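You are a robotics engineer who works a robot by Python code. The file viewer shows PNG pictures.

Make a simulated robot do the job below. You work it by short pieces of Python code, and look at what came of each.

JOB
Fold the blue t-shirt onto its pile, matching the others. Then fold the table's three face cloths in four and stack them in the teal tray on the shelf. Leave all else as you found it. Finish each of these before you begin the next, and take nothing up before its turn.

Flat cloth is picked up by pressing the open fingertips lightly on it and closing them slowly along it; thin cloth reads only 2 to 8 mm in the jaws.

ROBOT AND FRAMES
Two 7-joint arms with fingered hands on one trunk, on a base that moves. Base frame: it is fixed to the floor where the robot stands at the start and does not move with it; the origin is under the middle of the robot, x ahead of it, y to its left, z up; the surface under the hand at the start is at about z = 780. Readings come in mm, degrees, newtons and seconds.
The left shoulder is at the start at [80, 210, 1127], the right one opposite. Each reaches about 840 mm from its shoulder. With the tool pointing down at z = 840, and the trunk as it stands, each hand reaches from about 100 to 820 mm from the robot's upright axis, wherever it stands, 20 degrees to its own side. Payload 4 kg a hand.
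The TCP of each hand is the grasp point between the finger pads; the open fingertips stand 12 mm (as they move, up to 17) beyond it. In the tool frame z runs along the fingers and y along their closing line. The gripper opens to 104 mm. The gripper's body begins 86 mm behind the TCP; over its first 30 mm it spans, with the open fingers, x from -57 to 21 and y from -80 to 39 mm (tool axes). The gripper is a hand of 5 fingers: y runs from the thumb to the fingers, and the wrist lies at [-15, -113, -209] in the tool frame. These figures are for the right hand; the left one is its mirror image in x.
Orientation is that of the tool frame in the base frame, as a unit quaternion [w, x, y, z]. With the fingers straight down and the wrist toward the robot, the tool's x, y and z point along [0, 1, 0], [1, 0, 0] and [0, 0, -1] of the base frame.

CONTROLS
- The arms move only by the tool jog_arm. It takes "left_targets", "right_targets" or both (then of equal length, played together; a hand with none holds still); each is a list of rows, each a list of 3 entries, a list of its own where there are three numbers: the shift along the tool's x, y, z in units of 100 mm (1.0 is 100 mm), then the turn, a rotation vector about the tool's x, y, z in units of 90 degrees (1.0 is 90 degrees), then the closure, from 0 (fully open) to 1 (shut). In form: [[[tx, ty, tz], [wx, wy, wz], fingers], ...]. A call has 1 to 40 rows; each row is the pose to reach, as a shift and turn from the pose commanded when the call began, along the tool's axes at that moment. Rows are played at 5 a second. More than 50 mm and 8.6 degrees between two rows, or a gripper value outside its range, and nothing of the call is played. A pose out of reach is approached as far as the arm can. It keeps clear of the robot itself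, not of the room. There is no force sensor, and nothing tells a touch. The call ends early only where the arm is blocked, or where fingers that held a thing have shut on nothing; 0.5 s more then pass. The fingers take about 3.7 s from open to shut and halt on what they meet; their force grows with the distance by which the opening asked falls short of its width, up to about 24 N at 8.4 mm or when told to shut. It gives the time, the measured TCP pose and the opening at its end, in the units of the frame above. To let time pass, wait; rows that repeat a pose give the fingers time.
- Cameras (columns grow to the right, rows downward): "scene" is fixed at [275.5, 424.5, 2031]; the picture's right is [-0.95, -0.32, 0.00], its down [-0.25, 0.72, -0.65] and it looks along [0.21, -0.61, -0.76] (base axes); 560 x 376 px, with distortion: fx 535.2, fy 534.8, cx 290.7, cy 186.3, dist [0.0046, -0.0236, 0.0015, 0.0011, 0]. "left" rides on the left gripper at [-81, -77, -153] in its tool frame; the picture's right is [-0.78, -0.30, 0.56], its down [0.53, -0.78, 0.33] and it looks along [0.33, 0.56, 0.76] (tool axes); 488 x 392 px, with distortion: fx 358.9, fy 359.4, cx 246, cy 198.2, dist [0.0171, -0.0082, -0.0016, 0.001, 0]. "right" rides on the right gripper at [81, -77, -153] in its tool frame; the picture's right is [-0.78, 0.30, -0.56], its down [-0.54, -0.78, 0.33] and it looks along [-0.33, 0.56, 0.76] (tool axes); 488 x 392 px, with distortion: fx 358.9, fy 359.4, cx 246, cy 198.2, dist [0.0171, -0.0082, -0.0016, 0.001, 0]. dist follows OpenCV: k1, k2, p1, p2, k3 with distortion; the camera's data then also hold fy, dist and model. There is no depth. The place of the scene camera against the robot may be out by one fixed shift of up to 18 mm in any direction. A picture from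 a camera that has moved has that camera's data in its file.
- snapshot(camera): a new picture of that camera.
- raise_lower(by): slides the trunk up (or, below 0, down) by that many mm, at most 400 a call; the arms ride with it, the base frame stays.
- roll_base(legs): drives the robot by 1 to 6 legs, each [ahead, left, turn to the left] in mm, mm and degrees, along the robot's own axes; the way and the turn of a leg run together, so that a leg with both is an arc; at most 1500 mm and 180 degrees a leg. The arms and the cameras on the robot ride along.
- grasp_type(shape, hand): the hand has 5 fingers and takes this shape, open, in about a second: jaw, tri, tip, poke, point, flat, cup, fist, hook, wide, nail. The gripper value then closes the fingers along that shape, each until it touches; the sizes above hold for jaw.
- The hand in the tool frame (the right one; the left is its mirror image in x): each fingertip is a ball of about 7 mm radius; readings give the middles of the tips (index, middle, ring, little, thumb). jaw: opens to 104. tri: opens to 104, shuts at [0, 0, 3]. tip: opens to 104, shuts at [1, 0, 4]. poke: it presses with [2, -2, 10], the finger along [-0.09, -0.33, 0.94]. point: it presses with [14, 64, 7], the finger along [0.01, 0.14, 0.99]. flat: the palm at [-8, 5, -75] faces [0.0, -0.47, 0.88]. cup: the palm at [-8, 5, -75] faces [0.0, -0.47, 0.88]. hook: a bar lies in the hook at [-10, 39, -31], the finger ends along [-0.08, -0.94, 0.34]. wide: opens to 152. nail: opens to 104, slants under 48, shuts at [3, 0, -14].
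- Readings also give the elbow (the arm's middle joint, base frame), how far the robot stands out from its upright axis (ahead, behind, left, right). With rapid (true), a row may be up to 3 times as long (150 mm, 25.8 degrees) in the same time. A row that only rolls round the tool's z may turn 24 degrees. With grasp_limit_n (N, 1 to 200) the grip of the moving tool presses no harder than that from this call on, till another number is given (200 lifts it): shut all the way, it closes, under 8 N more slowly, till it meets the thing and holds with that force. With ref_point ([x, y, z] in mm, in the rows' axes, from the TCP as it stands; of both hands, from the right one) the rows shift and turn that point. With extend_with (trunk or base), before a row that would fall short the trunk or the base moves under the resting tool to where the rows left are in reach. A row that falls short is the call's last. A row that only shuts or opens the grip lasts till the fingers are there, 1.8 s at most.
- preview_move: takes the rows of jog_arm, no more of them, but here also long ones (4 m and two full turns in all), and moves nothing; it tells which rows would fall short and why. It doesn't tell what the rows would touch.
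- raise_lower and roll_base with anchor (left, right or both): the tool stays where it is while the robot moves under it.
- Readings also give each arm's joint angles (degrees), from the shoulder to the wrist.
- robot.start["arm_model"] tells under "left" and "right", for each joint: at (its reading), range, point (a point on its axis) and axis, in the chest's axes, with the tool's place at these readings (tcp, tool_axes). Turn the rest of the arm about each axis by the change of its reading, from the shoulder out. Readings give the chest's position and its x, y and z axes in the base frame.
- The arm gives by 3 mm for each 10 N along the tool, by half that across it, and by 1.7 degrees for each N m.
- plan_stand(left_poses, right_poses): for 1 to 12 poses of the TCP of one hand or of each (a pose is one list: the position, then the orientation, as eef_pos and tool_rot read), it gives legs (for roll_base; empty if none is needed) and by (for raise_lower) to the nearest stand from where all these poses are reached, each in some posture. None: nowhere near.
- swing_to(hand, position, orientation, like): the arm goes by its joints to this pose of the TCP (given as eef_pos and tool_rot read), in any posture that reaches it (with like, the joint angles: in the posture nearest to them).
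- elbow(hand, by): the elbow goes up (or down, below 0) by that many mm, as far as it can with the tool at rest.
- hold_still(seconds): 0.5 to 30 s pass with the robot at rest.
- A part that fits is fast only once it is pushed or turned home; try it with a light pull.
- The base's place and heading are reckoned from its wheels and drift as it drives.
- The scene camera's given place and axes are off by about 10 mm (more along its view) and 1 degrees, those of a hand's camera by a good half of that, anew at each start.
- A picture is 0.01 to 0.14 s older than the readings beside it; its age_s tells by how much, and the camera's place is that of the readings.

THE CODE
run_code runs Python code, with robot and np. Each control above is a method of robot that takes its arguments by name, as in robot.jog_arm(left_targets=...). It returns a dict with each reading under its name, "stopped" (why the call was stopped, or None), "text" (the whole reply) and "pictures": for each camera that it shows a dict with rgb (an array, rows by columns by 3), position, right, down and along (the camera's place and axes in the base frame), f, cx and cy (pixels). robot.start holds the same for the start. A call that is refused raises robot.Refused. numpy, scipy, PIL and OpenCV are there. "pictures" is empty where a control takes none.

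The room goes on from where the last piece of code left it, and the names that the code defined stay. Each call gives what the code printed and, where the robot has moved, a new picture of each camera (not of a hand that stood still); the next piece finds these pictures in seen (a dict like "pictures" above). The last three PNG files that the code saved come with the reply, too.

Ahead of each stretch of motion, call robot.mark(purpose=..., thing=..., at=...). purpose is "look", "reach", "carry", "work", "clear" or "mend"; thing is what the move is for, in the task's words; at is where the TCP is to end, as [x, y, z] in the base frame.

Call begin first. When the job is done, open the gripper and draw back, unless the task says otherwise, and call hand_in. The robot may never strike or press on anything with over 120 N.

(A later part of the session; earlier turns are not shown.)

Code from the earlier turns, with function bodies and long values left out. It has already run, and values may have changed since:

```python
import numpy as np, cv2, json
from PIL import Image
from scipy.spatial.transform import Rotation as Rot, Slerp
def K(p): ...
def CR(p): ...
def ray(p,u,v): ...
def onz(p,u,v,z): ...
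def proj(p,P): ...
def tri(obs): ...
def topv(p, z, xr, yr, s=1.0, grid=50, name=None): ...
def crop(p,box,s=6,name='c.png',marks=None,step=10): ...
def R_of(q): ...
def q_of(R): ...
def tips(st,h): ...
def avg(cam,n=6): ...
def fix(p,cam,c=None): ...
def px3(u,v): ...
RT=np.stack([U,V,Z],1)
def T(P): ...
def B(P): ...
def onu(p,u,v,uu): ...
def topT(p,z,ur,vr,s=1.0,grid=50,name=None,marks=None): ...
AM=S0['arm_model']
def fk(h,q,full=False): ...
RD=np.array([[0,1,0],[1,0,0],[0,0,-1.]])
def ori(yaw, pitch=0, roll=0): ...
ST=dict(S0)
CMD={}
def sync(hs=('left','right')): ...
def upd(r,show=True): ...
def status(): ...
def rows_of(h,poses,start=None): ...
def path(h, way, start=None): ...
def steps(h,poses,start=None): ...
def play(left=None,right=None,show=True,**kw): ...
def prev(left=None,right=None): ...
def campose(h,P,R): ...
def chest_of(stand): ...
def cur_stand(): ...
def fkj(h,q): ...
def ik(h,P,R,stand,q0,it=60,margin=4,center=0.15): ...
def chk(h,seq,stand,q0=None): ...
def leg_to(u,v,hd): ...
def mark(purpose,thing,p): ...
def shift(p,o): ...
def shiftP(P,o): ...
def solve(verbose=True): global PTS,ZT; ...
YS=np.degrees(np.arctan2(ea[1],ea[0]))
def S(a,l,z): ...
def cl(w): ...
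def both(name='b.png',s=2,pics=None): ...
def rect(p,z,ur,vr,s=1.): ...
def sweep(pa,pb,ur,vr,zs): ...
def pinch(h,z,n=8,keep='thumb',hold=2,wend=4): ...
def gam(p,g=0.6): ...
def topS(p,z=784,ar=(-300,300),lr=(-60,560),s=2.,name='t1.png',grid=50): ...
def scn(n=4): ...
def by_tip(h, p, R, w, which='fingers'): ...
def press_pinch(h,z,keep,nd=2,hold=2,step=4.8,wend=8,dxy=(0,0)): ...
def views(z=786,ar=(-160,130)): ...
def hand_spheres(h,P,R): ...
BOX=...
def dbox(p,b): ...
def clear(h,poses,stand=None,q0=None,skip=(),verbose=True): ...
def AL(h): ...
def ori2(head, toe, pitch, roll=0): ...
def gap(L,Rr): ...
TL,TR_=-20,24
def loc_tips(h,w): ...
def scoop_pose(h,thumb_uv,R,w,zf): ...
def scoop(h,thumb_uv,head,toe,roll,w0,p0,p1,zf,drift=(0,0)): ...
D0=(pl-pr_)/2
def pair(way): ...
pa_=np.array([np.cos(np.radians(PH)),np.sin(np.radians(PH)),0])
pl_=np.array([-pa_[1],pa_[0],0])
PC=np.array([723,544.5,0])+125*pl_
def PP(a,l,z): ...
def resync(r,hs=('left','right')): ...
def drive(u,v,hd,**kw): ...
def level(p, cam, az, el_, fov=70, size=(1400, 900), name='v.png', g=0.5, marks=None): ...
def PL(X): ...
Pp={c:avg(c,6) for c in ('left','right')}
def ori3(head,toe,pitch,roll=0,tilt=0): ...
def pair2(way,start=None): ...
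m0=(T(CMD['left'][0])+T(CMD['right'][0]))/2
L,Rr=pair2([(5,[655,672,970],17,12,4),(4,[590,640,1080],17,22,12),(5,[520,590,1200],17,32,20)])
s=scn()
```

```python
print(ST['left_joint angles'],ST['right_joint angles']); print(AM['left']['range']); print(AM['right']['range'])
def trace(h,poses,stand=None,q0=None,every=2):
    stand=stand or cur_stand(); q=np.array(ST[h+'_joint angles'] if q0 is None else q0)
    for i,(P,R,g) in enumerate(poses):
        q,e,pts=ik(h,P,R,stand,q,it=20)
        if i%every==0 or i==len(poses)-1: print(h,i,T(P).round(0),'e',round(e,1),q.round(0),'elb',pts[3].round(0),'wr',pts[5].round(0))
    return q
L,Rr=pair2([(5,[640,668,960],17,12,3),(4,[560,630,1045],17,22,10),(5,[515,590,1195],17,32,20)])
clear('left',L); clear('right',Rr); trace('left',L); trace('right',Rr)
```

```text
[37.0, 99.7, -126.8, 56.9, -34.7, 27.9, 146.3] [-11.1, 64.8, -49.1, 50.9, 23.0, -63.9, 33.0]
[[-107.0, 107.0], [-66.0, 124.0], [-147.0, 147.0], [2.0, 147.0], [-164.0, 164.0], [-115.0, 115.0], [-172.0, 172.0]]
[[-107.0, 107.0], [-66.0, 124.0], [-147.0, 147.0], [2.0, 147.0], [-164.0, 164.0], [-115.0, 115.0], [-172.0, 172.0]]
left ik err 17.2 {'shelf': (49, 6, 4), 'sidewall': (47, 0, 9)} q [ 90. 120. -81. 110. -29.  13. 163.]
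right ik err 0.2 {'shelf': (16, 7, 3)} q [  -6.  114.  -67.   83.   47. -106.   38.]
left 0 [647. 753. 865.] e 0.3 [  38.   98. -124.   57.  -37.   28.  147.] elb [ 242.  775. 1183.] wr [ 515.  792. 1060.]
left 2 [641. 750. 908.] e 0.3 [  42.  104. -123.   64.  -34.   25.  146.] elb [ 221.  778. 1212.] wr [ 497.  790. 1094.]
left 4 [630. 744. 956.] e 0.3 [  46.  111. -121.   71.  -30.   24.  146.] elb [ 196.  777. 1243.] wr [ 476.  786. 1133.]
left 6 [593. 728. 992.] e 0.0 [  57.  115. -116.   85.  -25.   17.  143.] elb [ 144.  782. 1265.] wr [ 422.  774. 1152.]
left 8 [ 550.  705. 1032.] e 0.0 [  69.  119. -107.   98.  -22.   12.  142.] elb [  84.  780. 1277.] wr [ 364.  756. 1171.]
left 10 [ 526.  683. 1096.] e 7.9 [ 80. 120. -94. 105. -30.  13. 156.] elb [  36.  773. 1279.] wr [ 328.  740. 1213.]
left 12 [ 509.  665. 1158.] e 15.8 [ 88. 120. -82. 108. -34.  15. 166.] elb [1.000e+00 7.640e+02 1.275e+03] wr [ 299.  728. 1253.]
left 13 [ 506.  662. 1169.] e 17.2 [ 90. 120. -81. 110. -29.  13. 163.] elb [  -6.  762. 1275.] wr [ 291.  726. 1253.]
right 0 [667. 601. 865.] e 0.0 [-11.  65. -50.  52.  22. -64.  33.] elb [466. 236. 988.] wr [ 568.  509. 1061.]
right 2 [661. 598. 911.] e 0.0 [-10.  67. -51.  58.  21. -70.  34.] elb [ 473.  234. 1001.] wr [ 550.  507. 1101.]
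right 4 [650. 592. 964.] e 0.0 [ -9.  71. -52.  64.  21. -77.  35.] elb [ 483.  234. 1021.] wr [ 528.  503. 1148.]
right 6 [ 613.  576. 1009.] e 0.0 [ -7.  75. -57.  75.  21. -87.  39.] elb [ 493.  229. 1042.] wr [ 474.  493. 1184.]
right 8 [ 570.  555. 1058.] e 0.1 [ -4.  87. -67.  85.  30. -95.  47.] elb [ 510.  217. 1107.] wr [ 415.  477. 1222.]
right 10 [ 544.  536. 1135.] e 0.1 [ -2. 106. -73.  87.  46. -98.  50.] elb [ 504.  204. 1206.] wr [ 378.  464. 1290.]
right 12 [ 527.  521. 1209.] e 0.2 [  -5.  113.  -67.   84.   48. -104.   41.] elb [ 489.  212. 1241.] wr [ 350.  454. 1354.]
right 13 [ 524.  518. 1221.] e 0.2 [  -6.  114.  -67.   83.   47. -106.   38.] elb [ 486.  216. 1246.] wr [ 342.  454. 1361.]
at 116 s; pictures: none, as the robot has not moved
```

```python
print({k:v for k,v in robot.start.items() if k not in ('pictures','arm_model','text')})
print(ST['text'][-1500:])
L,Rr=pair2([(5,[640,668,945],17,10,3),(6,[530,610,1010],17,22,15)])
clear('left',L); clear('right',Rr); qL=trace('left',L); qR=trace('right',Rr)
def selfmotion(h,P,R,stand,q0,n=16,sgn=1,stepdeg=8):
    q=np.array(q0,float); prevn=None
    for i in range(n):
        p,r_,pts,J=fkj(h,q); nv=np.linalg.svd(J)[2][-1]
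        if prevn is None: nv=nv*sgn
        elif nv@prevn<0: nv=-nv
        prevn=nv; q,e,pts=ik(h,P,R,stand,q+nv*stepdeg*2,it=15,center=0)
        print(round(e,1),q.round(0),pts[3].round(0))
selfmotion('left',L[-1][0],L[-1][1],cur_stand(),qL,10,1); print(); selfmotion('left',L[-1][0],L[-1][1],cur_stand(),qL,10,-1)
```

```text
{'stopped': None, 'time': 0.0, 'left_eef_pos': [534.1, 169.8, 926.4], 'left_tool_rot': [-0.001, 0.707, 0.707, 0.0], 'left_width': 103.6, 'left_shape': 'jaw', 'left_fingertips': [[-6.1, 58.0, 3.0], [11.0, 58.4, 3.8], [27.5, 60.3, -0.1], [42.8, 57.2, -19.1], [-0.2, -58.9, 1.7]], 'left_joint angles': [-40.7, 52.2, 49.2, 103.7, -31.8, -97.7, -25.5], 'left_elbow': [244.0, 49.0, 933.0], 'right_eef_pos': [406.4, -215.1, 904.1], 'right_tool_rot': [-0.001, 0.707, 0.707, 0.0], 'right_width': 103.6, 'right_shape': 'jaw', 'right_fingertips': [[6.0, 58.6, 3.1], [-11.1, 59.2, 4.1], [-27.9, 59.5, 0.3], [-43.8, 57.2, -19.4], [-0.3, -58.8, 2.6]], 'right_joint angles': [67.0, 52.9, -74.9, 131.1, 38.9, -97.6, 41.6], 'right_elbow': [155.0, -435.0, 942.0], 'trunk travel left (down, up)': [-502.0, 338.0], 'robot x, y, heading': [-1.4, -2.4, 0.1], 'stands out': [610.0, 270.0, 300.0, 510.0], 'chest position': [2.6, -1.0, 1127.4], 'chest axes': [[1.0, 0.0, -0.0023], [0.0, 1.0, 0.0009], [0.0023, -0.0009, 1.0]]}
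time: 114.0
left_eef_pos: [886.8, 448.0, 859.3]
left_tool_rot: [0.041, 0.867, 0.497, 0.011]
left_width: 1.2
left_shape: jaw
left_fingertips: [[-6.6, 10.7, 5.2], [10.5, 7.6, 3.3], [28.2, 2.6, -0.1], [42.3, 5.3, -12.1], [-1.8, -5.5, 2.2]]
left_joint angles: [37.0, 99.7, -126.8, 56.9, -34.7, 27.9, 146.3]
left_elbow: [522.0, 613.0, 1190.0]
right_eef_pos: [847.9, 299.4, 859.6]
right_tool_rot: [0.021, 0.617, 0.785, 0.041]
right_width: 2.9
right_shape: jaw
right_fingertips: [[5.9, 11.4, 5.5], [-10.6, 8.7, 4.0], [-28.0, 2.8, 0.2], [-42.3, 4.8, -12.7], [3.3, -7.6, 2.1]]
right_joint angles: [-11.1, 64.8, -49.1, 50.9, 23.0, -63.9, 33.0]
right_elbow: [518.0, 39.0, 988.0]
left joints allow a turn about the tool's z of: [40.0, -10.0]
right joints allow a turn about the tool's z of: [60.0, -60.0]
trunk travel left (down, up): [-502.0, 338.0]
robot x, y, heading: [188.7, 239.7, -4.1]
stands out: [730.0, 270.0, 480.0, 280.0]
chest position: [192.4, 239.0, 1127.8]
chest axes: [[0.9972, -0.075, -0.0035], [0.075, 0.9972, -0.0012], [0.0036, 0.0009, 1.0]]
left ik err 0.3 {'sidewall': (47, 0, 9)} q [  74.  112. -109.  106.  -11.    6.  126.]
right ik err 0.1 {'shelf': (34, 7, 5)} q [ -2.  97. -83.  91.  43. -94.  60.]
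left 0 [647. 753. 865.] e 0.3 [  38.   98. -124.   57.  -37.   28.  147.] elb [ 243.  774. 1183.] wr [ 516.  793. 1060.]
left 2 [641. 750. 904.] e 0.3 [  41.  104. -123.   63.  -35.   27.  147.] elb [ 224.  777. 1209.] wr [ 501.  791. 1093.]
left 4 [630. 744. 941.] e 0.3 [  45.  109. -122.   69.  -31.   25.  147.] elb [ 203.  777. 1236.] wr [ 482.  787. 1123.]
left 6 [596. 726. 964.] e 0.0 [  54.  113. -119.   82.  -24.   18.  142.] elb [ 160.  783. 1255.] wr [ 433.  776. 1130.]
left 8 [546. 698. 982.] e 0.0 [  66.  116. -114.   98.  -17.   10.  136.] elb [ 102.  787. 1264.] wr [ 370.  755. 1132.]
left 10 [521. 684. 990.] e 0.2 [  74.  112. -109.  106.  -11.    6.  126.] elb [  61.  795. 1244.] wr [ 332.  746. 1121.]
right 0 [667. 601. 865.] e 0.0 [-11.  65. -50.  52.  23. -64.  33.] elb [466. 236. 989.] wr [ 569.  509. 1062.]
right 2 [661. 597. 906.] e 0.0 [-10.  67. -50.  57.  22. -70.  34.] elb [ 473.  235. 1001.] wr [ 553.  508. 1099.]
right 4 [650. 592. 949.] e 0.0 [ -9.  70. -51.  62.  22. -76.  35.] elb [ 481.  235. 1017.] wr [ 534.  504. 1138.]
right 6 [616. 575. 984.] e 0.0 [ -7.  73. -56.  73.  22. -86.  38.] elb [ 490.  227. 1032.] wr [ 486.  496. 1167.]
right 8 [ 565.  549. 1016.] e 0.1 [ -3.  83. -68.  86.  30. -95.  48.] elb [ 508.  212. 1083.] wr [ 421.  478. 1192.]
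right 10 [ 539.  536. 1030.] e 0.1 [ -2.  97. -83.  91.  43. -94.  60.] elb [ 512.  204. 1164.] wr [ 382.  473. 1197.]
0.0 [  75.  110. -108.  106.  -23.    7.  137.] [  59.  797. 1238.]
0.0 [  75.  109. -107.  106.  -35.    7.  148.] [  57.  799. 1231.]
0.0 [  76.  107. -105.  106.  -46.    8.  158.] [  54.  802. 1221.]
0.0 [  76.  105. -103.  106.  -58.   11.  168.] [  50.  806. 1208.]
0.0 [  76.  105. -103.  106.  -58.   11.  168.] [  50.  806. 1208.]
0.0 [  76.  105. -103.  106.  -58.   11.  168.] [  50.  806. 1208.]
0.0 [  76.  105. -103.  106.  -58.   11.  168.] [  50.  806. 1208.]
0.0 [  76.  105. -103.  106.  -58.   11.  168.] [  50.  806. 1208.]
0.0 [  76.  105. -103.  106.  -58.   11.  168.] [  50.  806. 1208.]
0.0 [  76.  105. -103.  106.  -58.   11.  168.] [  50.  806. 1208.]

0.0 [  74.  113. -110.  106.    1.    6.  115.] [  64.  792. 1250.]
0.0 [  73.  114. -111.  106.   12.    6.  104.] [  66.  790. 1255.]
0.0 [  73.  115. -112.  106.   24.    7.   94.] [  69.  787. 1261.]
0.0 [  72.  116. -114.  106.   36.    7.   83.] [  72.  784. 1268.]
0.0 [  71.  118. -116.  106.   47.    9.   73.] [  76.  780. 1276.]
0.3 [  70.  120. -118.  106.   57.   10.   64.] [  82.  775. 1286.]
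1.0 [  70.  120. -118.  106.   58.   10.   64.] [  82.  775. 1286.]
1.1 [  70.  120. -118.  106.   58.   10.   64.] [  82.  775. 1286.]
1.1 [  70.  120. -118.  106.   58.   10.   64.] [  82.  775. 1286.]
1.1 [  70.  120. -118.  106.   58.   10.   64.] [  82.  775. 1286.]
at 116 s; pictures: none, as the robot has not moved
```

```python
for pit,tl in ((22,15),(10,10),(35,15)):
    print('pitch',pit,'tilt',tl)
    L,Rr=pair2([(5,[640,672,945],17,10,3),(6,[520,655,1010],17,pit,tl)])
    qL=clear('left',L); qR=clear('right',Rr)
    st=(-20,150,0,1318)
    def carry(pose,s0,s1):
        P,R,g=pose; D=Rot.from_euler('z',s1[2]-s0[2],degrees=True).as_matrix()
        p=D@(T(P)-[s0[0],s0[1],s0[3]])+[s1[0],s1[1],s1[3]]
        return (B(p),D@R,g)
    s0=cur_stand(); a=carry(L[-1],s0,st); b=carry(Rr[-1],s0,st); print(T(a[0]).round(),T(b[0]).round())
    L2,R2=pair2([(4,[505,320,1120],0,pit,tl),(7,[470,90,985],3,15,5),(7,[372,-10,812],4.7,15,0)],start=(a,b))
    trace('left',L2,st,qL,3); trace('right',R2,st,qR,3)
```

```text
pitch 22 tilt 15
left ik err 0.3 {'sidewall': (42, 10, 14)} q [  79.  107. -106.  100.  -18.   15.  128.]
right ik err 0.1 {'shelf': (37, 7, 5)} q [-11.  94. -81.  81.  38. -95.  57.]
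[ 520.  428. 1180.] [ 491.  282. 1220.]
left 0 [ 520.  425. 1171.] e 0.1 [  78.  106. -108.  101.  -17.   13.  126.] elb [  97.  645. 1407.] wr [ 359.  543. 1303.]
left 3 [ 518.  393. 1100.] e 0.0 [  73.   97. -115.  103.  -11.    2.  112.] elb [ 124.  651. 1361.] wr [ 355.  508. 1231.]
left 6 [ 507.  306. 1049.] e 0.0 [  60.   89. -117.  108.    8.  -21.   90.] elb [ 192.  630. 1322.] wr [ 350.  408. 1196.]
left 9 [487. 192. 998.] e 0.0 [  44.   63. -107.  106.   10.  -48.   70.] elb [ 239.  563. 1189.] wr [ 336.  280. 1160.]
left 12 [451. 126. 925.] e 0.0 [  35.   40. -103.   97.   -7.  -55.   64.] elb [ 206.  489. 1091.] wr [ 301.  204. 1093.]
left 15 [395.  78. 837.] e 0.0 [ 30.  18. -99.  84. -30. -51.  67.] elb [ 131.  425. 1034.] wr [ 244.  148. 1008.]
left 17 [379.  67. 812.] e 0.0 [ 23.  11. -90.  78. -38. -49.  67.] elb [ 104.  402. 1024.] wr [227. 131. 985.]
right 0 [ 491.  279. 1211.] e 0.0 [ -9.  96. -84.  83.  41. -92.  59.] elb [ 355.  -29. 1348.] wr [ 322.  268. 1379.]
right 3 [ 492.  247. 1140.] e 0.0 [ -2.  90. -93.  90.  36. -87.  66.] elb [ 358.  -66. 1321.] wr [ 323.  232. 1307.]
right 6 [ 485.  157. 1078.] e 0.0 [ 19.  79. -96. 105.  26. -78.  66.] elb [ 330. -173. 1265.] wr [ 324.  127. 1252.]
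right 9 [ 468.   40. 1014.] e 0.0 [  52.   64. -105.  114.   16.  -60.   53.] elb [ 209. -287. 1193.] wr [ 316.   -6. 1192.]
right 12 [435. -27. 932.] e 0.1 [  80.   53. -120.  110.   10.  -39.   38.] elb [  85. -303. 1146.] wr [ 287.  -83. 1110.]
right 15 [382. -75. 838.] e 0.0 [  94.   54. -139.   98.  -17.  -16.   59.] elb [  27. -308. 1153.] wr [ 234. -140. 1013.]
right 17 [365. -87. 812.] e 0.0 [  97.   53. -142.   93.  -39.  -10.   79.] elb [  15. -305. 1151.] wr [ 218. -157.  986.]
pitch 10 tilt 10
left ik err 0.3 {'sidewall': (45, 10, 9)} q [  72.  115. -106.   93.  -31.   29.  148.]
right ik err 0.1 {'shelf': (33, 6, 6)} q [ -8.  94. -77.  77.  48. -92.  57.]
[ 520.  430. 1187.] [ 491.  281. 1214.]
left 0 [ 520.  427. 1178.] e 0.0 [  71.  115. -108.   94.  -30.   26.  147.] elb [ 125.  623. 1450.] wr [ 394.  535. 1349.]
left 3 [ 518.  395. 1107.] e 0.3 [  63.  112. -121.   98.  -20.   11.  137.] elb [ 165.  613. 1442.] wr [ 390.  501. 1278.]
left 6 [ 507.  306. 1053.] e 0.1 [  51.  104. -124.  106.   17.  -16.   99.] elb [ 226.  596. 1402.] wr [ 370.  403. 1222.]
left 9 [487. 192. 998.] e 0.0 [  42.   68. -109.  105.   14.  -48.   73.] elb [ 254.  562. 1213.] wr [ 341.  278. 1166.]
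left 12 [451. 126. 924.] e 0.0 [  35.   41. -104.   97.   -7.  -55.   67.] elb [ 213.  491. 1097.] wr [ 301.  204. 1093.]
left 15 [395.  78. 837.] e 0.0 [ 29.  19. -99.  84. -30. -52.  68.] elb [ 137.  427. 1036.] wr [ 244.  148. 1008.]
left 17 [379.  67. 812.] e 0.0 [ 23.  12. -91.  78. -37. -50.  68.] elb [ 109.  404. 1025.] wr [227. 131. 985.]
right 0 [ 491.  278. 1205.] e 0.0 [ -7.  96. -80.  78.  51. -90.  59.] elb [ 356.  -42. 1345.] wr [ 356.  254. 1400.]
right 3 [ 492.  245. 1133.] e 0.0 [  0.  89. -87.  87.  46. -83.  64.] elb [ 357.  -81. 1315.] wr [ 358.  219. 1328.]
right 6 [ 485.  156. 1074.] e 0.0 [ 21.  79. -93. 103.  33. -76.  64.] elb [ 327. -181. 1264.] wr [ 344.  119. 1263.]
right 9 [ 468.   40. 1014.] e 0.0 [  52.   64. -104.  114.   19.  -60.   51.] elb [ 208. -286. 1193.] wr [ 321.   -8. 1195.]
right 12 [435. -26. 933.] e 0.1 [  80.   53. -120.  110.   10.  -39.   38.] elb [  84. -303. 1145.] wr [ 287.  -83. 1111.]
right 15 [382. -75. 838.] e 0.0 [  94.   54. -139.   99.  -17.  -16.   59.] elb [  27. -308. 1153.] wr [ 234. -140. 1014.]
right 17 [365. -87. 812.] e 0.0 [  97.   53. -142.   93.  -39.  -10.   79.] elb [  15. -305. 1151.] wr [ 218. -157.  986.]
pitch 35 tilt 15
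left ik err 0.3 {'sidewall': (35, 9, 14)} q [  85.   93. -103.  106.  -16.    5.  109.]
right ik err 0.1 {'shelf': (39, 5, 6)} q [-11.  84. -78.  89.  16. -97.  53.]
[ 520.  428. 1180.] [ 491.  282. 1220.]
left 0 [ 520.  425. 1171.] e 0.0 [  85.   92. -104.  107.  -14.    3.  106.] elb [  64.  661. 1331.] wr [ 328.  535. 1262.]
left 3 [ 518.  393. 1100.] e 0.0 [  83.   77. -109.  107.  -15.   -4.   93.] elb [  76.  655. 1257.] wr [ 324.  500. 1190.]
left 6 [ 507.  306. 1049.] e 0.0 [  67.   75. -114.  110.   -1.  -25.   81.] elb [ 155.  637. 1248.] wr [ 330.  404. 1174.]
left 9 [487. 192. 998.] e 0.0 [  46.   58. -105.  106.    7.  -49.   66.] elb [ 222.  559. 1163.] wr [ 330.  279. 1154.]
left 12 [451. 126. 925.] e 0.0 [  36.   37. -101.   97.   -7.  -55.   61.] elb [ 196.  485. 1082.] wr [ 301.  204. 1093.]
left 15 [395.  78. 837.] e 0.0 [ 30.  16. -97.  84. -31. -50.  65.] elb [ 122.  421. 1031.] wr [ 244.  148. 1008.]
left 17 [379.  67. 812.] e 0.0 [ 23.  10. -89.  78. -38. -49.  66.] elb [  98.  399. 1023.] wr [227. 131. 985.]
right 0 [ 491.  279. 1211.] e 0.1 [ -9.  86. -82.  90.  19. -96.  56.] elb [ 356.  -30. 1295.] wr [ 290.  260. 1338.]
right 3 [ 492.  247. 1140.] e 0.0 [ -2.  81. -92.  96.  14. -90.  64.] elb [ 354.  -70. 1271.] wr [ 292.  224. 1267.]
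right 6 [ 485.  157. 1078.] e 0.0 [ 21.  70. -96. 108.  10. -81.  62.] elb [ 315. -177. 1217.] wr [ 305.  123. 1231.]
right 9 [ 468.   40. 1014.] e 0.0 [  55.   59. -104.  115.   12.  -60.   48.] elb [ 192. -282. 1168.] wr [ 310.   -6. 1187.]
right 12 [435. -27. 932.] e 0.1 [  80.   52. -119.  110.   10.  -39.   36.] elb [  81. -300. 1140.] wr [ 287.  -83. 1110.]
right 15 [382. -75. 838.] e 0.0 [  94.   54. -139.   98.  -17.  -16.   59.] elb [  27. -308. 1153.] wr [ 234. -140. 1013.]
right 17 [365. -87. 812.] e 0.0 [  97.   53. -142.   93.  -39.  -10.   79.] elb [  15. -305. 1151.] wr [ 218. -157.  986.]
at 116 s; pictures: none, as the robot has not moved
```

```python
L,Rr=pair2([(5,[640,672,945],17,10,3),(7,[520,650,1010],17,28,15)])
clear('left',L); clear('right',Rr)
mark('mend','blue t-shirt',[520,650,1200])
play(L,Rr)
P1=both('b1.png',2,{c:gam(avg(c,2),.7) for c in ('left','right')})
def trunk(by):
    z0=ST['chest position'][2]; old={h:np.array(ST[h+'_eef_pos']) for h in CMD}
    r=robot.raise_lower(by=by)
    for k,v_ in r.items():
        if k!='pictures': ST[k]=v_
    for h in ('left','right'): CMD[h]=(CMD[h][0]+np.array(ST[h+'_eef_pos'])-old[h],CMD[h][1])
    upd(r)
if min(ST['left_width'],ST['right_width'])>0.3:
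    trunk(190)
    P2=both('b2.png',2,{c:gam(avg(c,2),.7) for c in ('left','right')})
```

```text
left ik err 0.3 {'sidewall': (39, 11, 14)} q [  82.  102. -105.  104.  -14.    9.  118.]
right ik err 0.1 {'shelf': (37, 7, 5)} q [ -9.  93. -83.  86.  32. -95.  59.]
t 119.5 stopped None base [ 83. 294.] 18.4 chest z 1126.4
  left [510.  723.7 990.8] err [-0.6 -0.1  0.6] 0.2 w 1.2 tip z [986.  983.7 981.6 991.3 979.7] elbow [  11.  804. 1162.]
  right [ 528.6  575.4 1030.5] err [-0.7 -0.9  0.7] 0.1 w 2.2 tip z [1021.4 1027.9 1035.2 1052.1 1018.6] elbow [ 475.  263. 1043.]
t 122.9 stopped None base [ 83. 294.] 18.4 chest z 1316.5
  left [ 510.8  723.6 1179.5] err [-0.6 -0.1  0.6] 0.1 w 1.2 tip z [1174.6 1172.4 1170.3 1180.  1168.4] elbow [  11.  804. 1350.]
  right [ 529.2  576.4 1219.7] err [-0.7 -0.9  0.7] 0.3 w 1.6 tip z [1210.7 1215.7 1224.3 1241.2 1207.8] elbow [ 475.  261. 1234.]
at 123 s; pictures: scene, right, left, b1.png, b2.png
```

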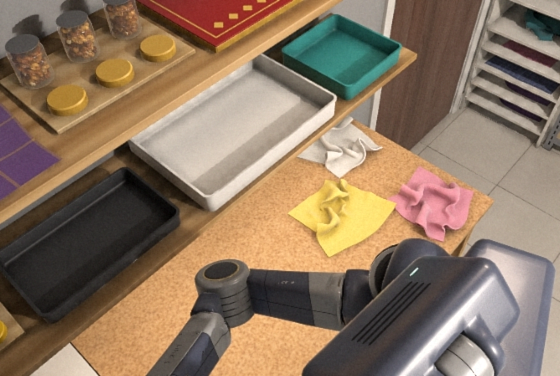

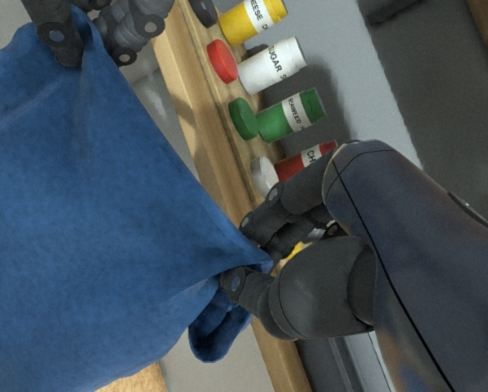

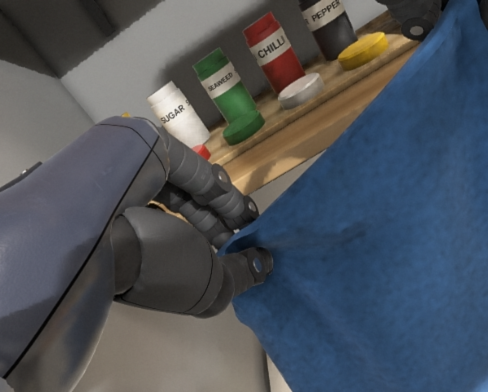

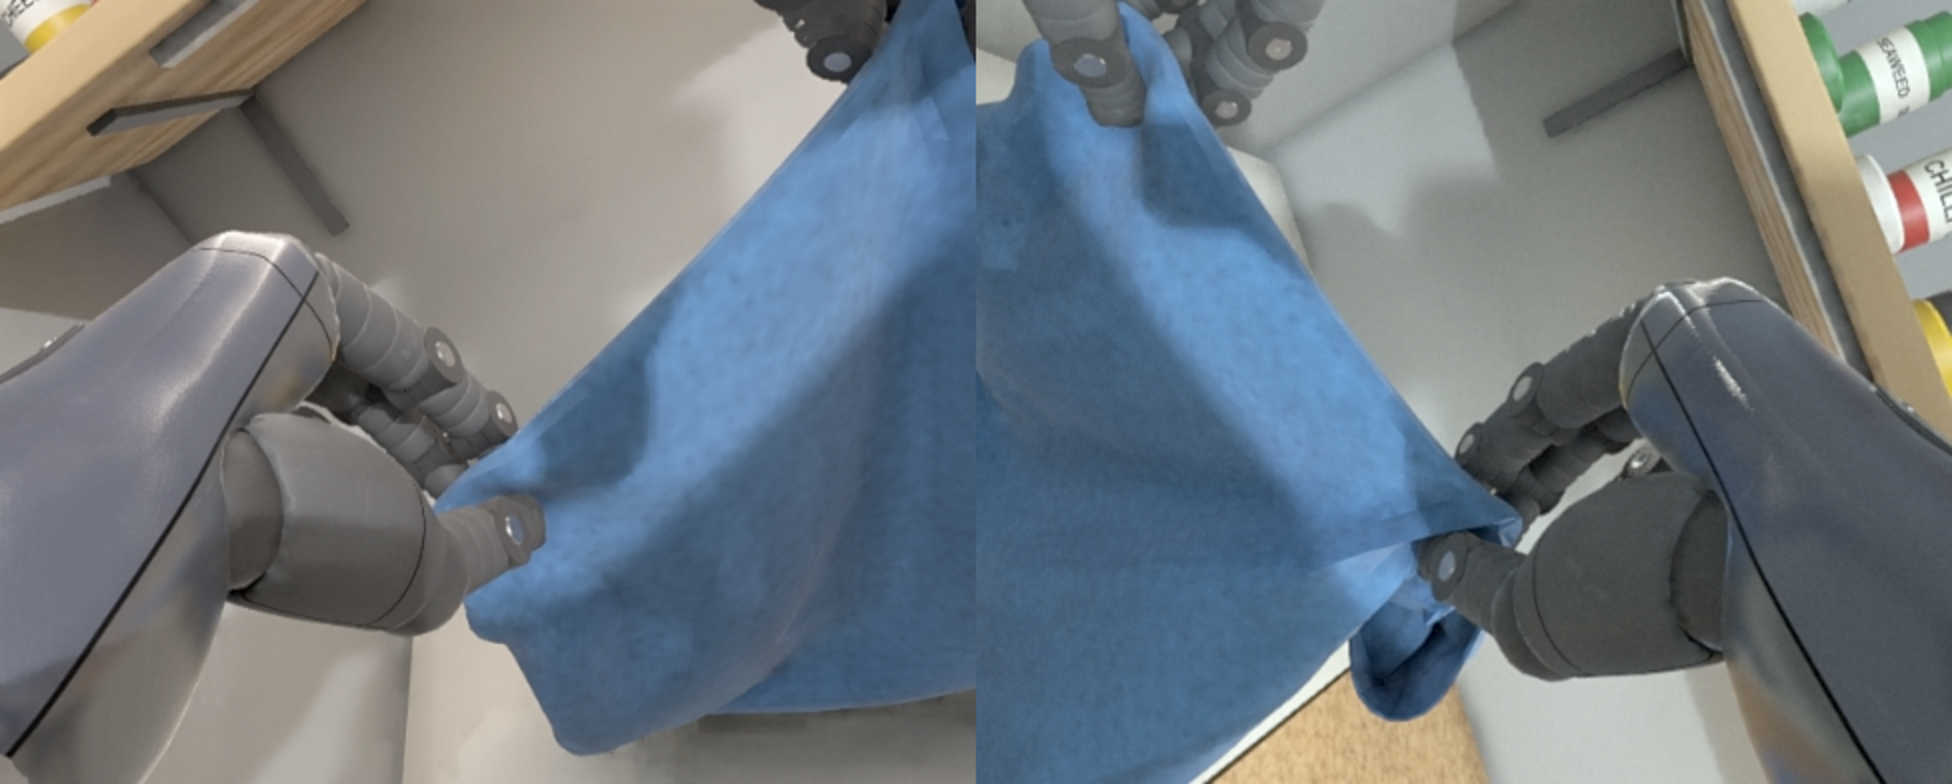

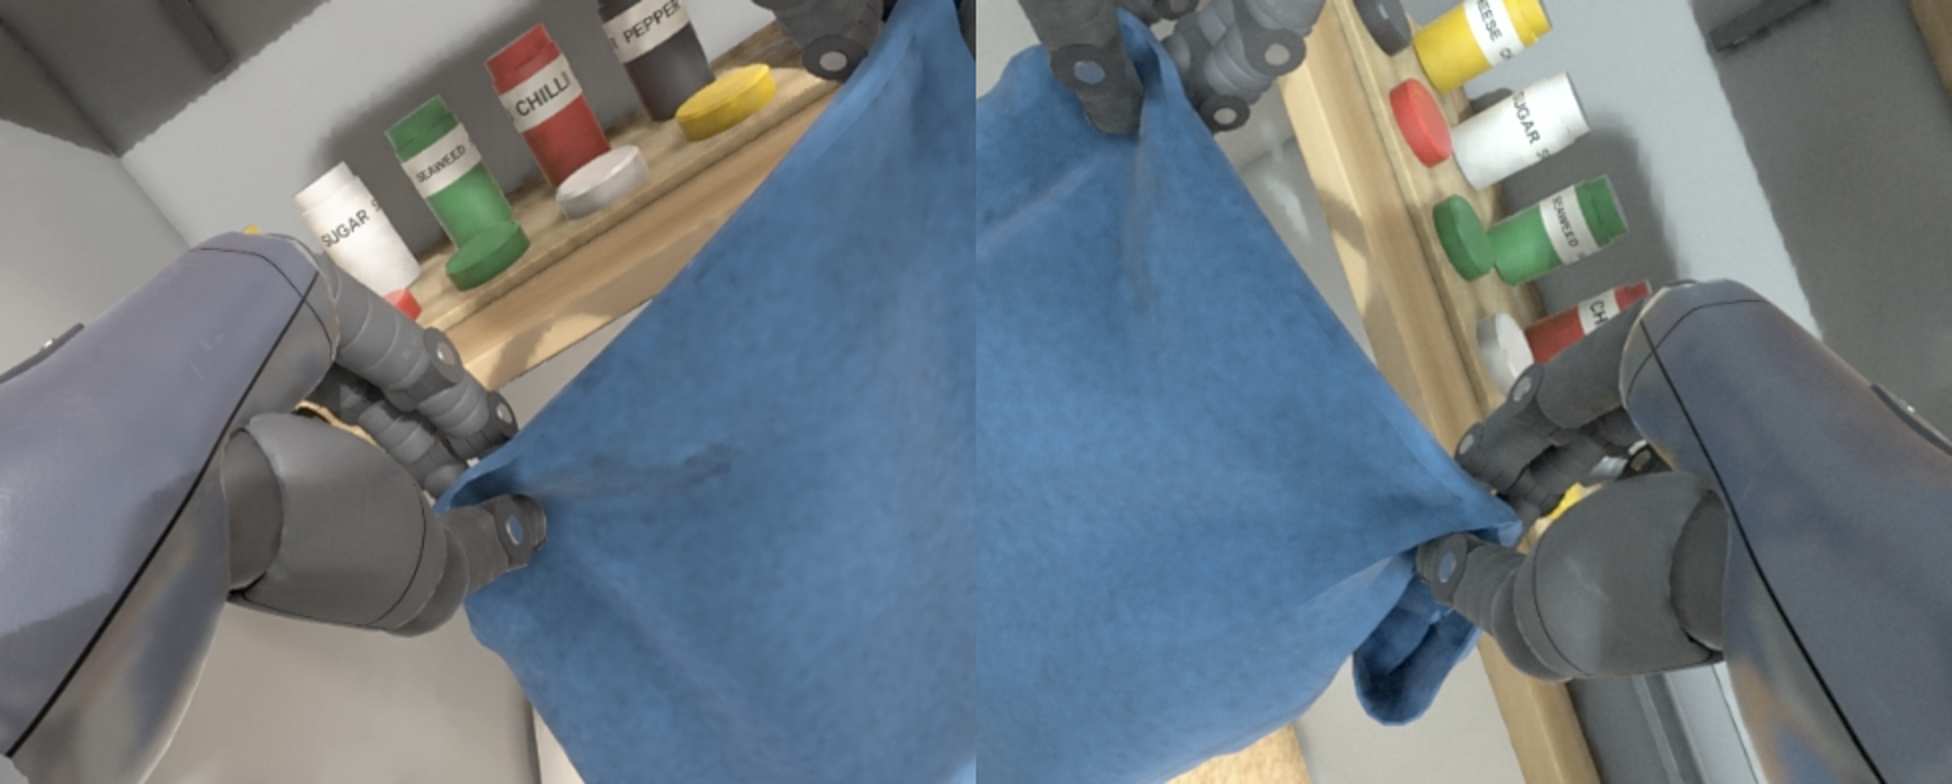

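```python
mark('mend','blue t-shirt',[505,355,1200])
drive(-20,150,0)
P2=both('b2.png',2,{c:gam(avg(c,2),.7) for c in ('left','right')})
s=scn(); Image.fromarray(gam(s,.8)['rgb']).resize((1400,940),Image.BICUBIC).save('s.png')
```

```text
t 125.0 stopped None base [-23. 144.] 0.1 chest z 1316.5
  left [ 519.5  419.5 1180.7] err [-0.6  0.1  0.6] 0.1 w 1.2 tip z [1175.9 1173.6 1171.5 1181.2 1169.6] elbow [  71.  654. 1348.]
  right [ 491.2  273.1 1220.9] err [-1.  -0.6  0.7] 0.3 w 0.9 tip z [1211.5 1216.9 1225.5 1242.4 1208.8] elbow [ 342.   -8. 1234.]
[-124.79203596158094, -125.953841225816, -18.400000000000002] [580.0, 270.0, 570.0, 290.0]
at 126 s; pictures: scene, right, left, b2.png, s.png
```

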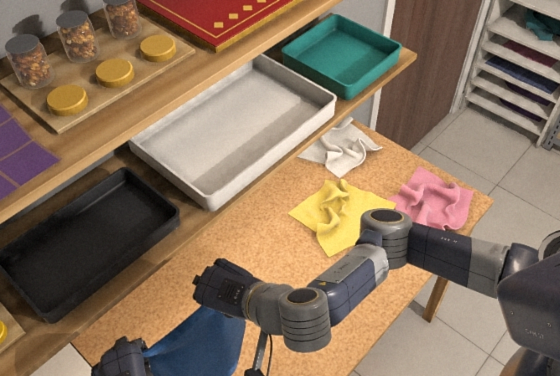

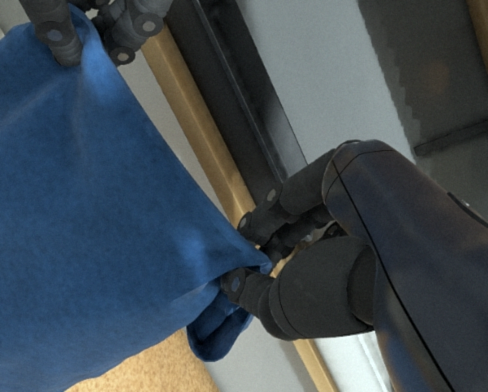

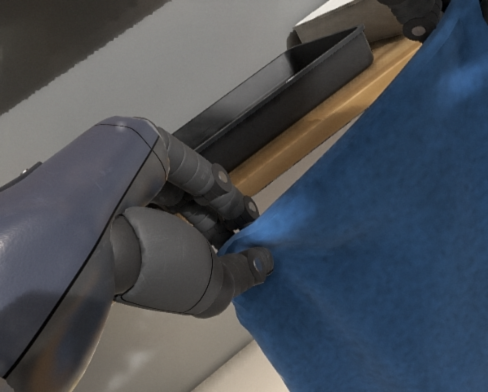

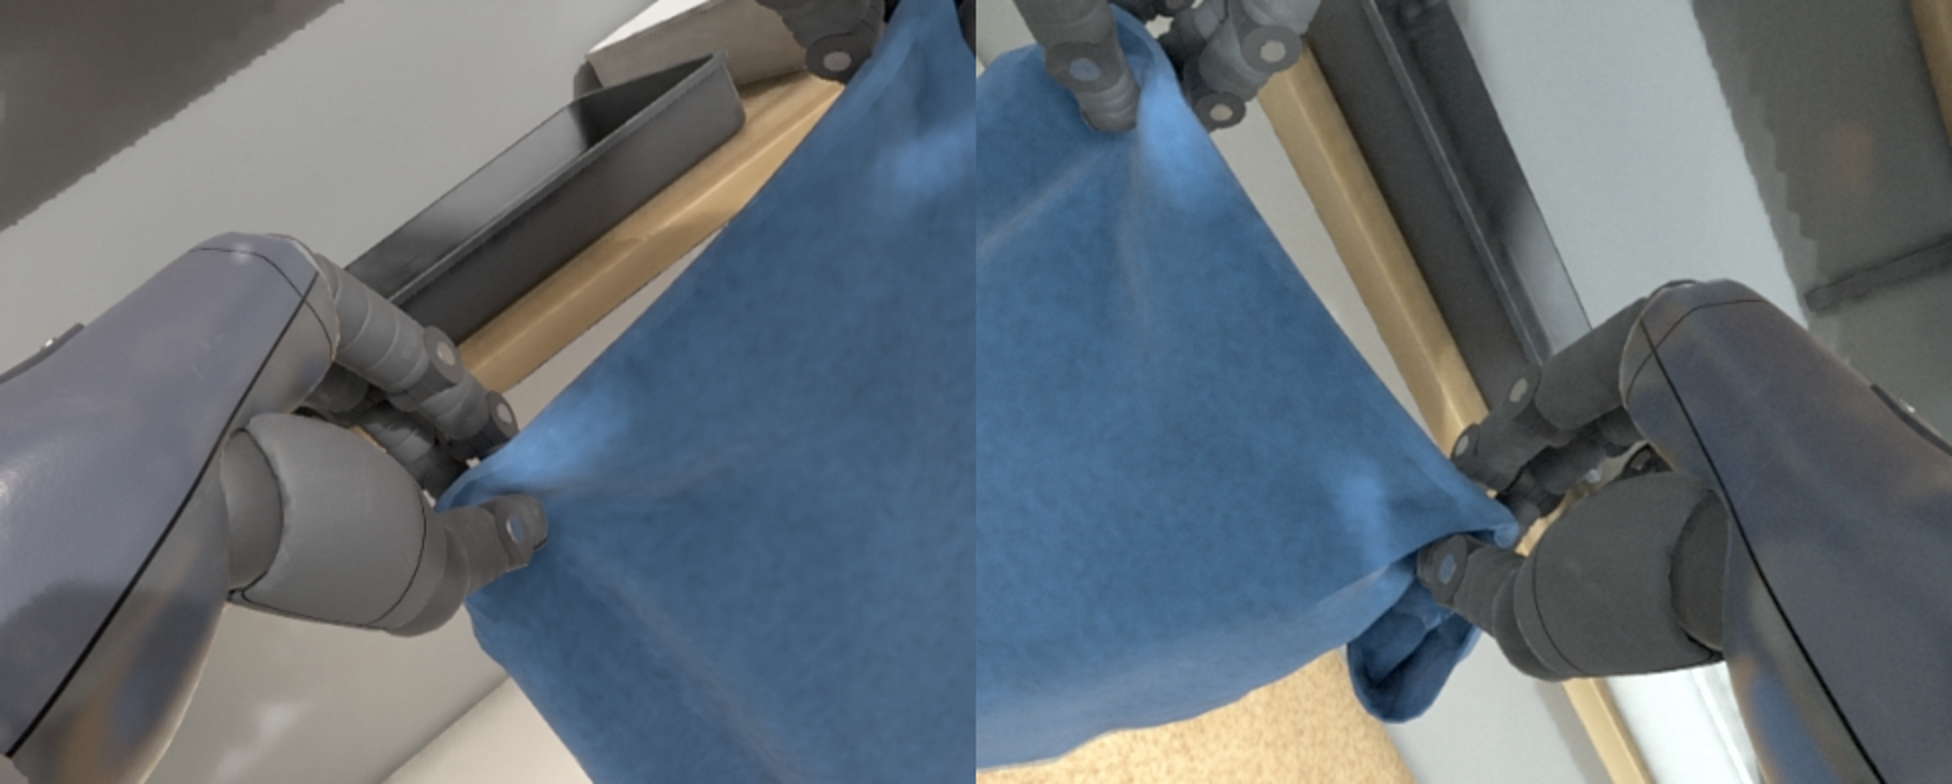

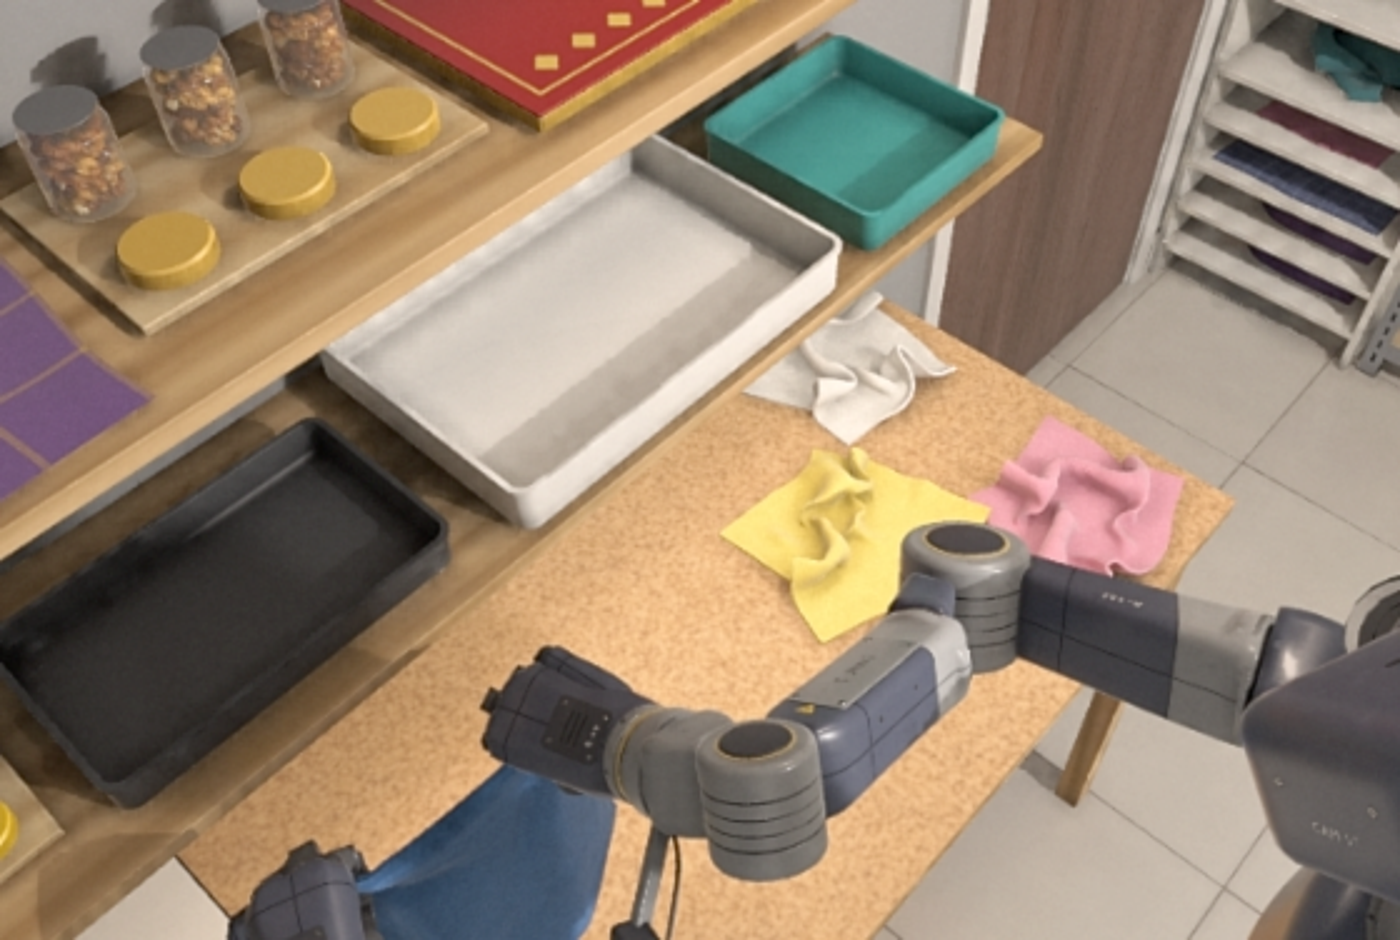

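```python
L,Rr=pair2([(3,[508,378,1160],-1,26,15),(6,[515,220,1070],0,20,12),(5,[545,60,995],3,12,6),(4,[478,8,925],4.7,12,2),(6,[362,-18,806],4.7,18,0)])
clear('left',L); clear('right',Rr); print(gap(L,Rr),steps('left',L),steps('right',Rr)); trace('left',L,every=4); trace('right',Rr,every=4)
rr=prev(L,Rr)
```

```text
left ik err 0.1 {'shelf': (57, 10, 3), 'table': (40, 23, 7)} q [ 25.   9. -94.  77. -45. -49.  73.]
right ik err 19.9 {'shelf': (59, 11, 3), 'table': (43, 23, 7)} q [ 103.   52. -143.   92.  -72.   -8.  107.]
(19, 0, 10, 10) (np.float64(38.6), np.float64(2.0)) (np.float64(41.1), np.float64(2.0))
left 0 [ 520.  428. 1173.] e 0.1 [  83.   97. -102.  103.  -36.   12.  136.] elb [  76.  655. 1358.] wr [ 346.  543. 1287.]
left 4 [ 523.  423. 1112.] e 0.0 [  78.   95. -111.  100.  -20.    8.  117.] elb [ 103.  653. 1351.] wr [ 357.  537. 1239.]
left 8 [ 528.  294. 1054.] e 0.0 [  57.   90. -117.  104.    7.  -18.   93.] elb [ 205.  620. 1324.] wr [ 370.  403. 1196.]
left 12 [ 551.  159. 1001.] e 0.0 [  32.   70. -101.   90.   24.  -42.   67.] elb [ 288.  522. 1216.] wr [ 408.  251. 1168.]
left 16 [506.  93. 940.] e 0.0 [ 19.  50. -92.  86.   7. -55.  65.] elb [ 271.  453. 1127.] wr [ 364.  167. 1116.]
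left 20 [413.  67. 851.] e 0.0 [ 20.  24. -94.  83. -24. -55.  69.] elb [ 170.  419. 1044.] wr [ 262.  134. 1023.]
left 23 [369.  59. 806.] e 0.0 [ 25.   9. -94.  77. -45. -49.  73.] elb [  96.  397. 1021.] wr [208. 122. 971.]
right 0 [ 492.  282. 1213.] e 0.1 [ -14.   79.  -67.   85.   14. -100.   45.] elb [ 347.   -8. 1251.] wr [ 309.  268. 1364.]
right 4 [ 496.  277. 1150.] e 0.0 [ -9.  82. -83.  85.  25. -91.  59.] elb [ 355.  -36. 1275.] wr [ 321.  260. 1311.]
right 8 [ 502.  146. 1086.] e 0.0 [ 19.  76. -92. 103.  23. -81.  61.] elb [ 328. -177. 1245.] wr [ 338.  123. 1257.]
right 12 [ 533.    8. 1020.] e 0.0 [ 50.  65. -94. 101.  30. -55.  37.] elb [ 220. -283. 1191.] wr [ 388.  -34. 1205.]
right 16 [491. -60. 947.] e 0.0 [  73.   51. -102.  101.   35.  -41.   14.] elb [ 108. -295. 1133.] wr [ 353. -120. 1132.]
right 20 [400. -87. 852.] e 0.0 [  95.   53. -133.   99.    6.  -15.   36.] elb [  25. -309. 1148.] wr [ 253. -154. 1027.]
right 23 [355. -95. 806.] e 19.9 [ 103.   52. -143.   92.  -72.   -8.  107.] elb [  -7. -298. 1143.] wr [ 207. -169.  977.]
every row is in reach
left fingertips at the last pose, as now bent (base frame): [[367.0, -98.0, 804.0], [377.0, -83.0, 805.0], [384.0, -66.0, 808.0], [392.0, -55.0, 821.0], [358.0, -84.0, 802.0]]
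right fingertips at the last pose, as now bent (base frame): [[307.0, -216.0, 803.0], [304.0, -233.0, 803.0], [296.0, -250.0, 807.0], [296.0, -263.0, 821.0], [289.0, -219.0, 800.0]]
at 128 s; pictures: scene
```

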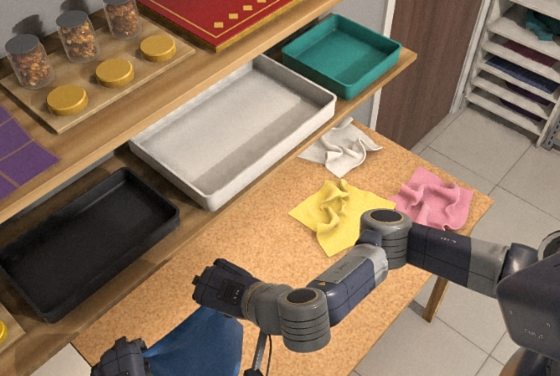

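```python
mark('mend','blue t-shirt',[362,-18,806])
play(L[:15],Rr[:15])
P2=both('b2.png',2,{c:gam(avg(c,2),.7) for c in ('left','right')})
s=scn(); Image.fromarray(gam(s,.8)['rgb']).resize((1400,940),Image.BICUBIC).save('s.png')
print(ST['left_joint angles'],ST['right_joint angles'])
```

```text
t 133.6 stopped None base [-23. 144.] 0.1 chest z 1316.5
  left [546.3 120.7 971.6] err [-0.1  1.7 -0.3] 0.2 w 0.1 tip z [962.7 962.6 963.6 975.3 961.4] elbow [ 348.  437. 1329.]
  right [529.5 -32.3 984.2] err [ 0.1  0.9 -0.7] 0.3 w 0.4 tip z [974.  975.5 981.2 994.6 972.7] elbow [ 144. -242. 1090.]
[12.9, 90.0, -127.0, 86.0, 21.2, -37.6, 106.6] [58.3, 41.6, -80.7, 99.0, 30.2, -56.5, 6.9]
at 134 s; pictures: scene, right, left, b2.png, s.png
```

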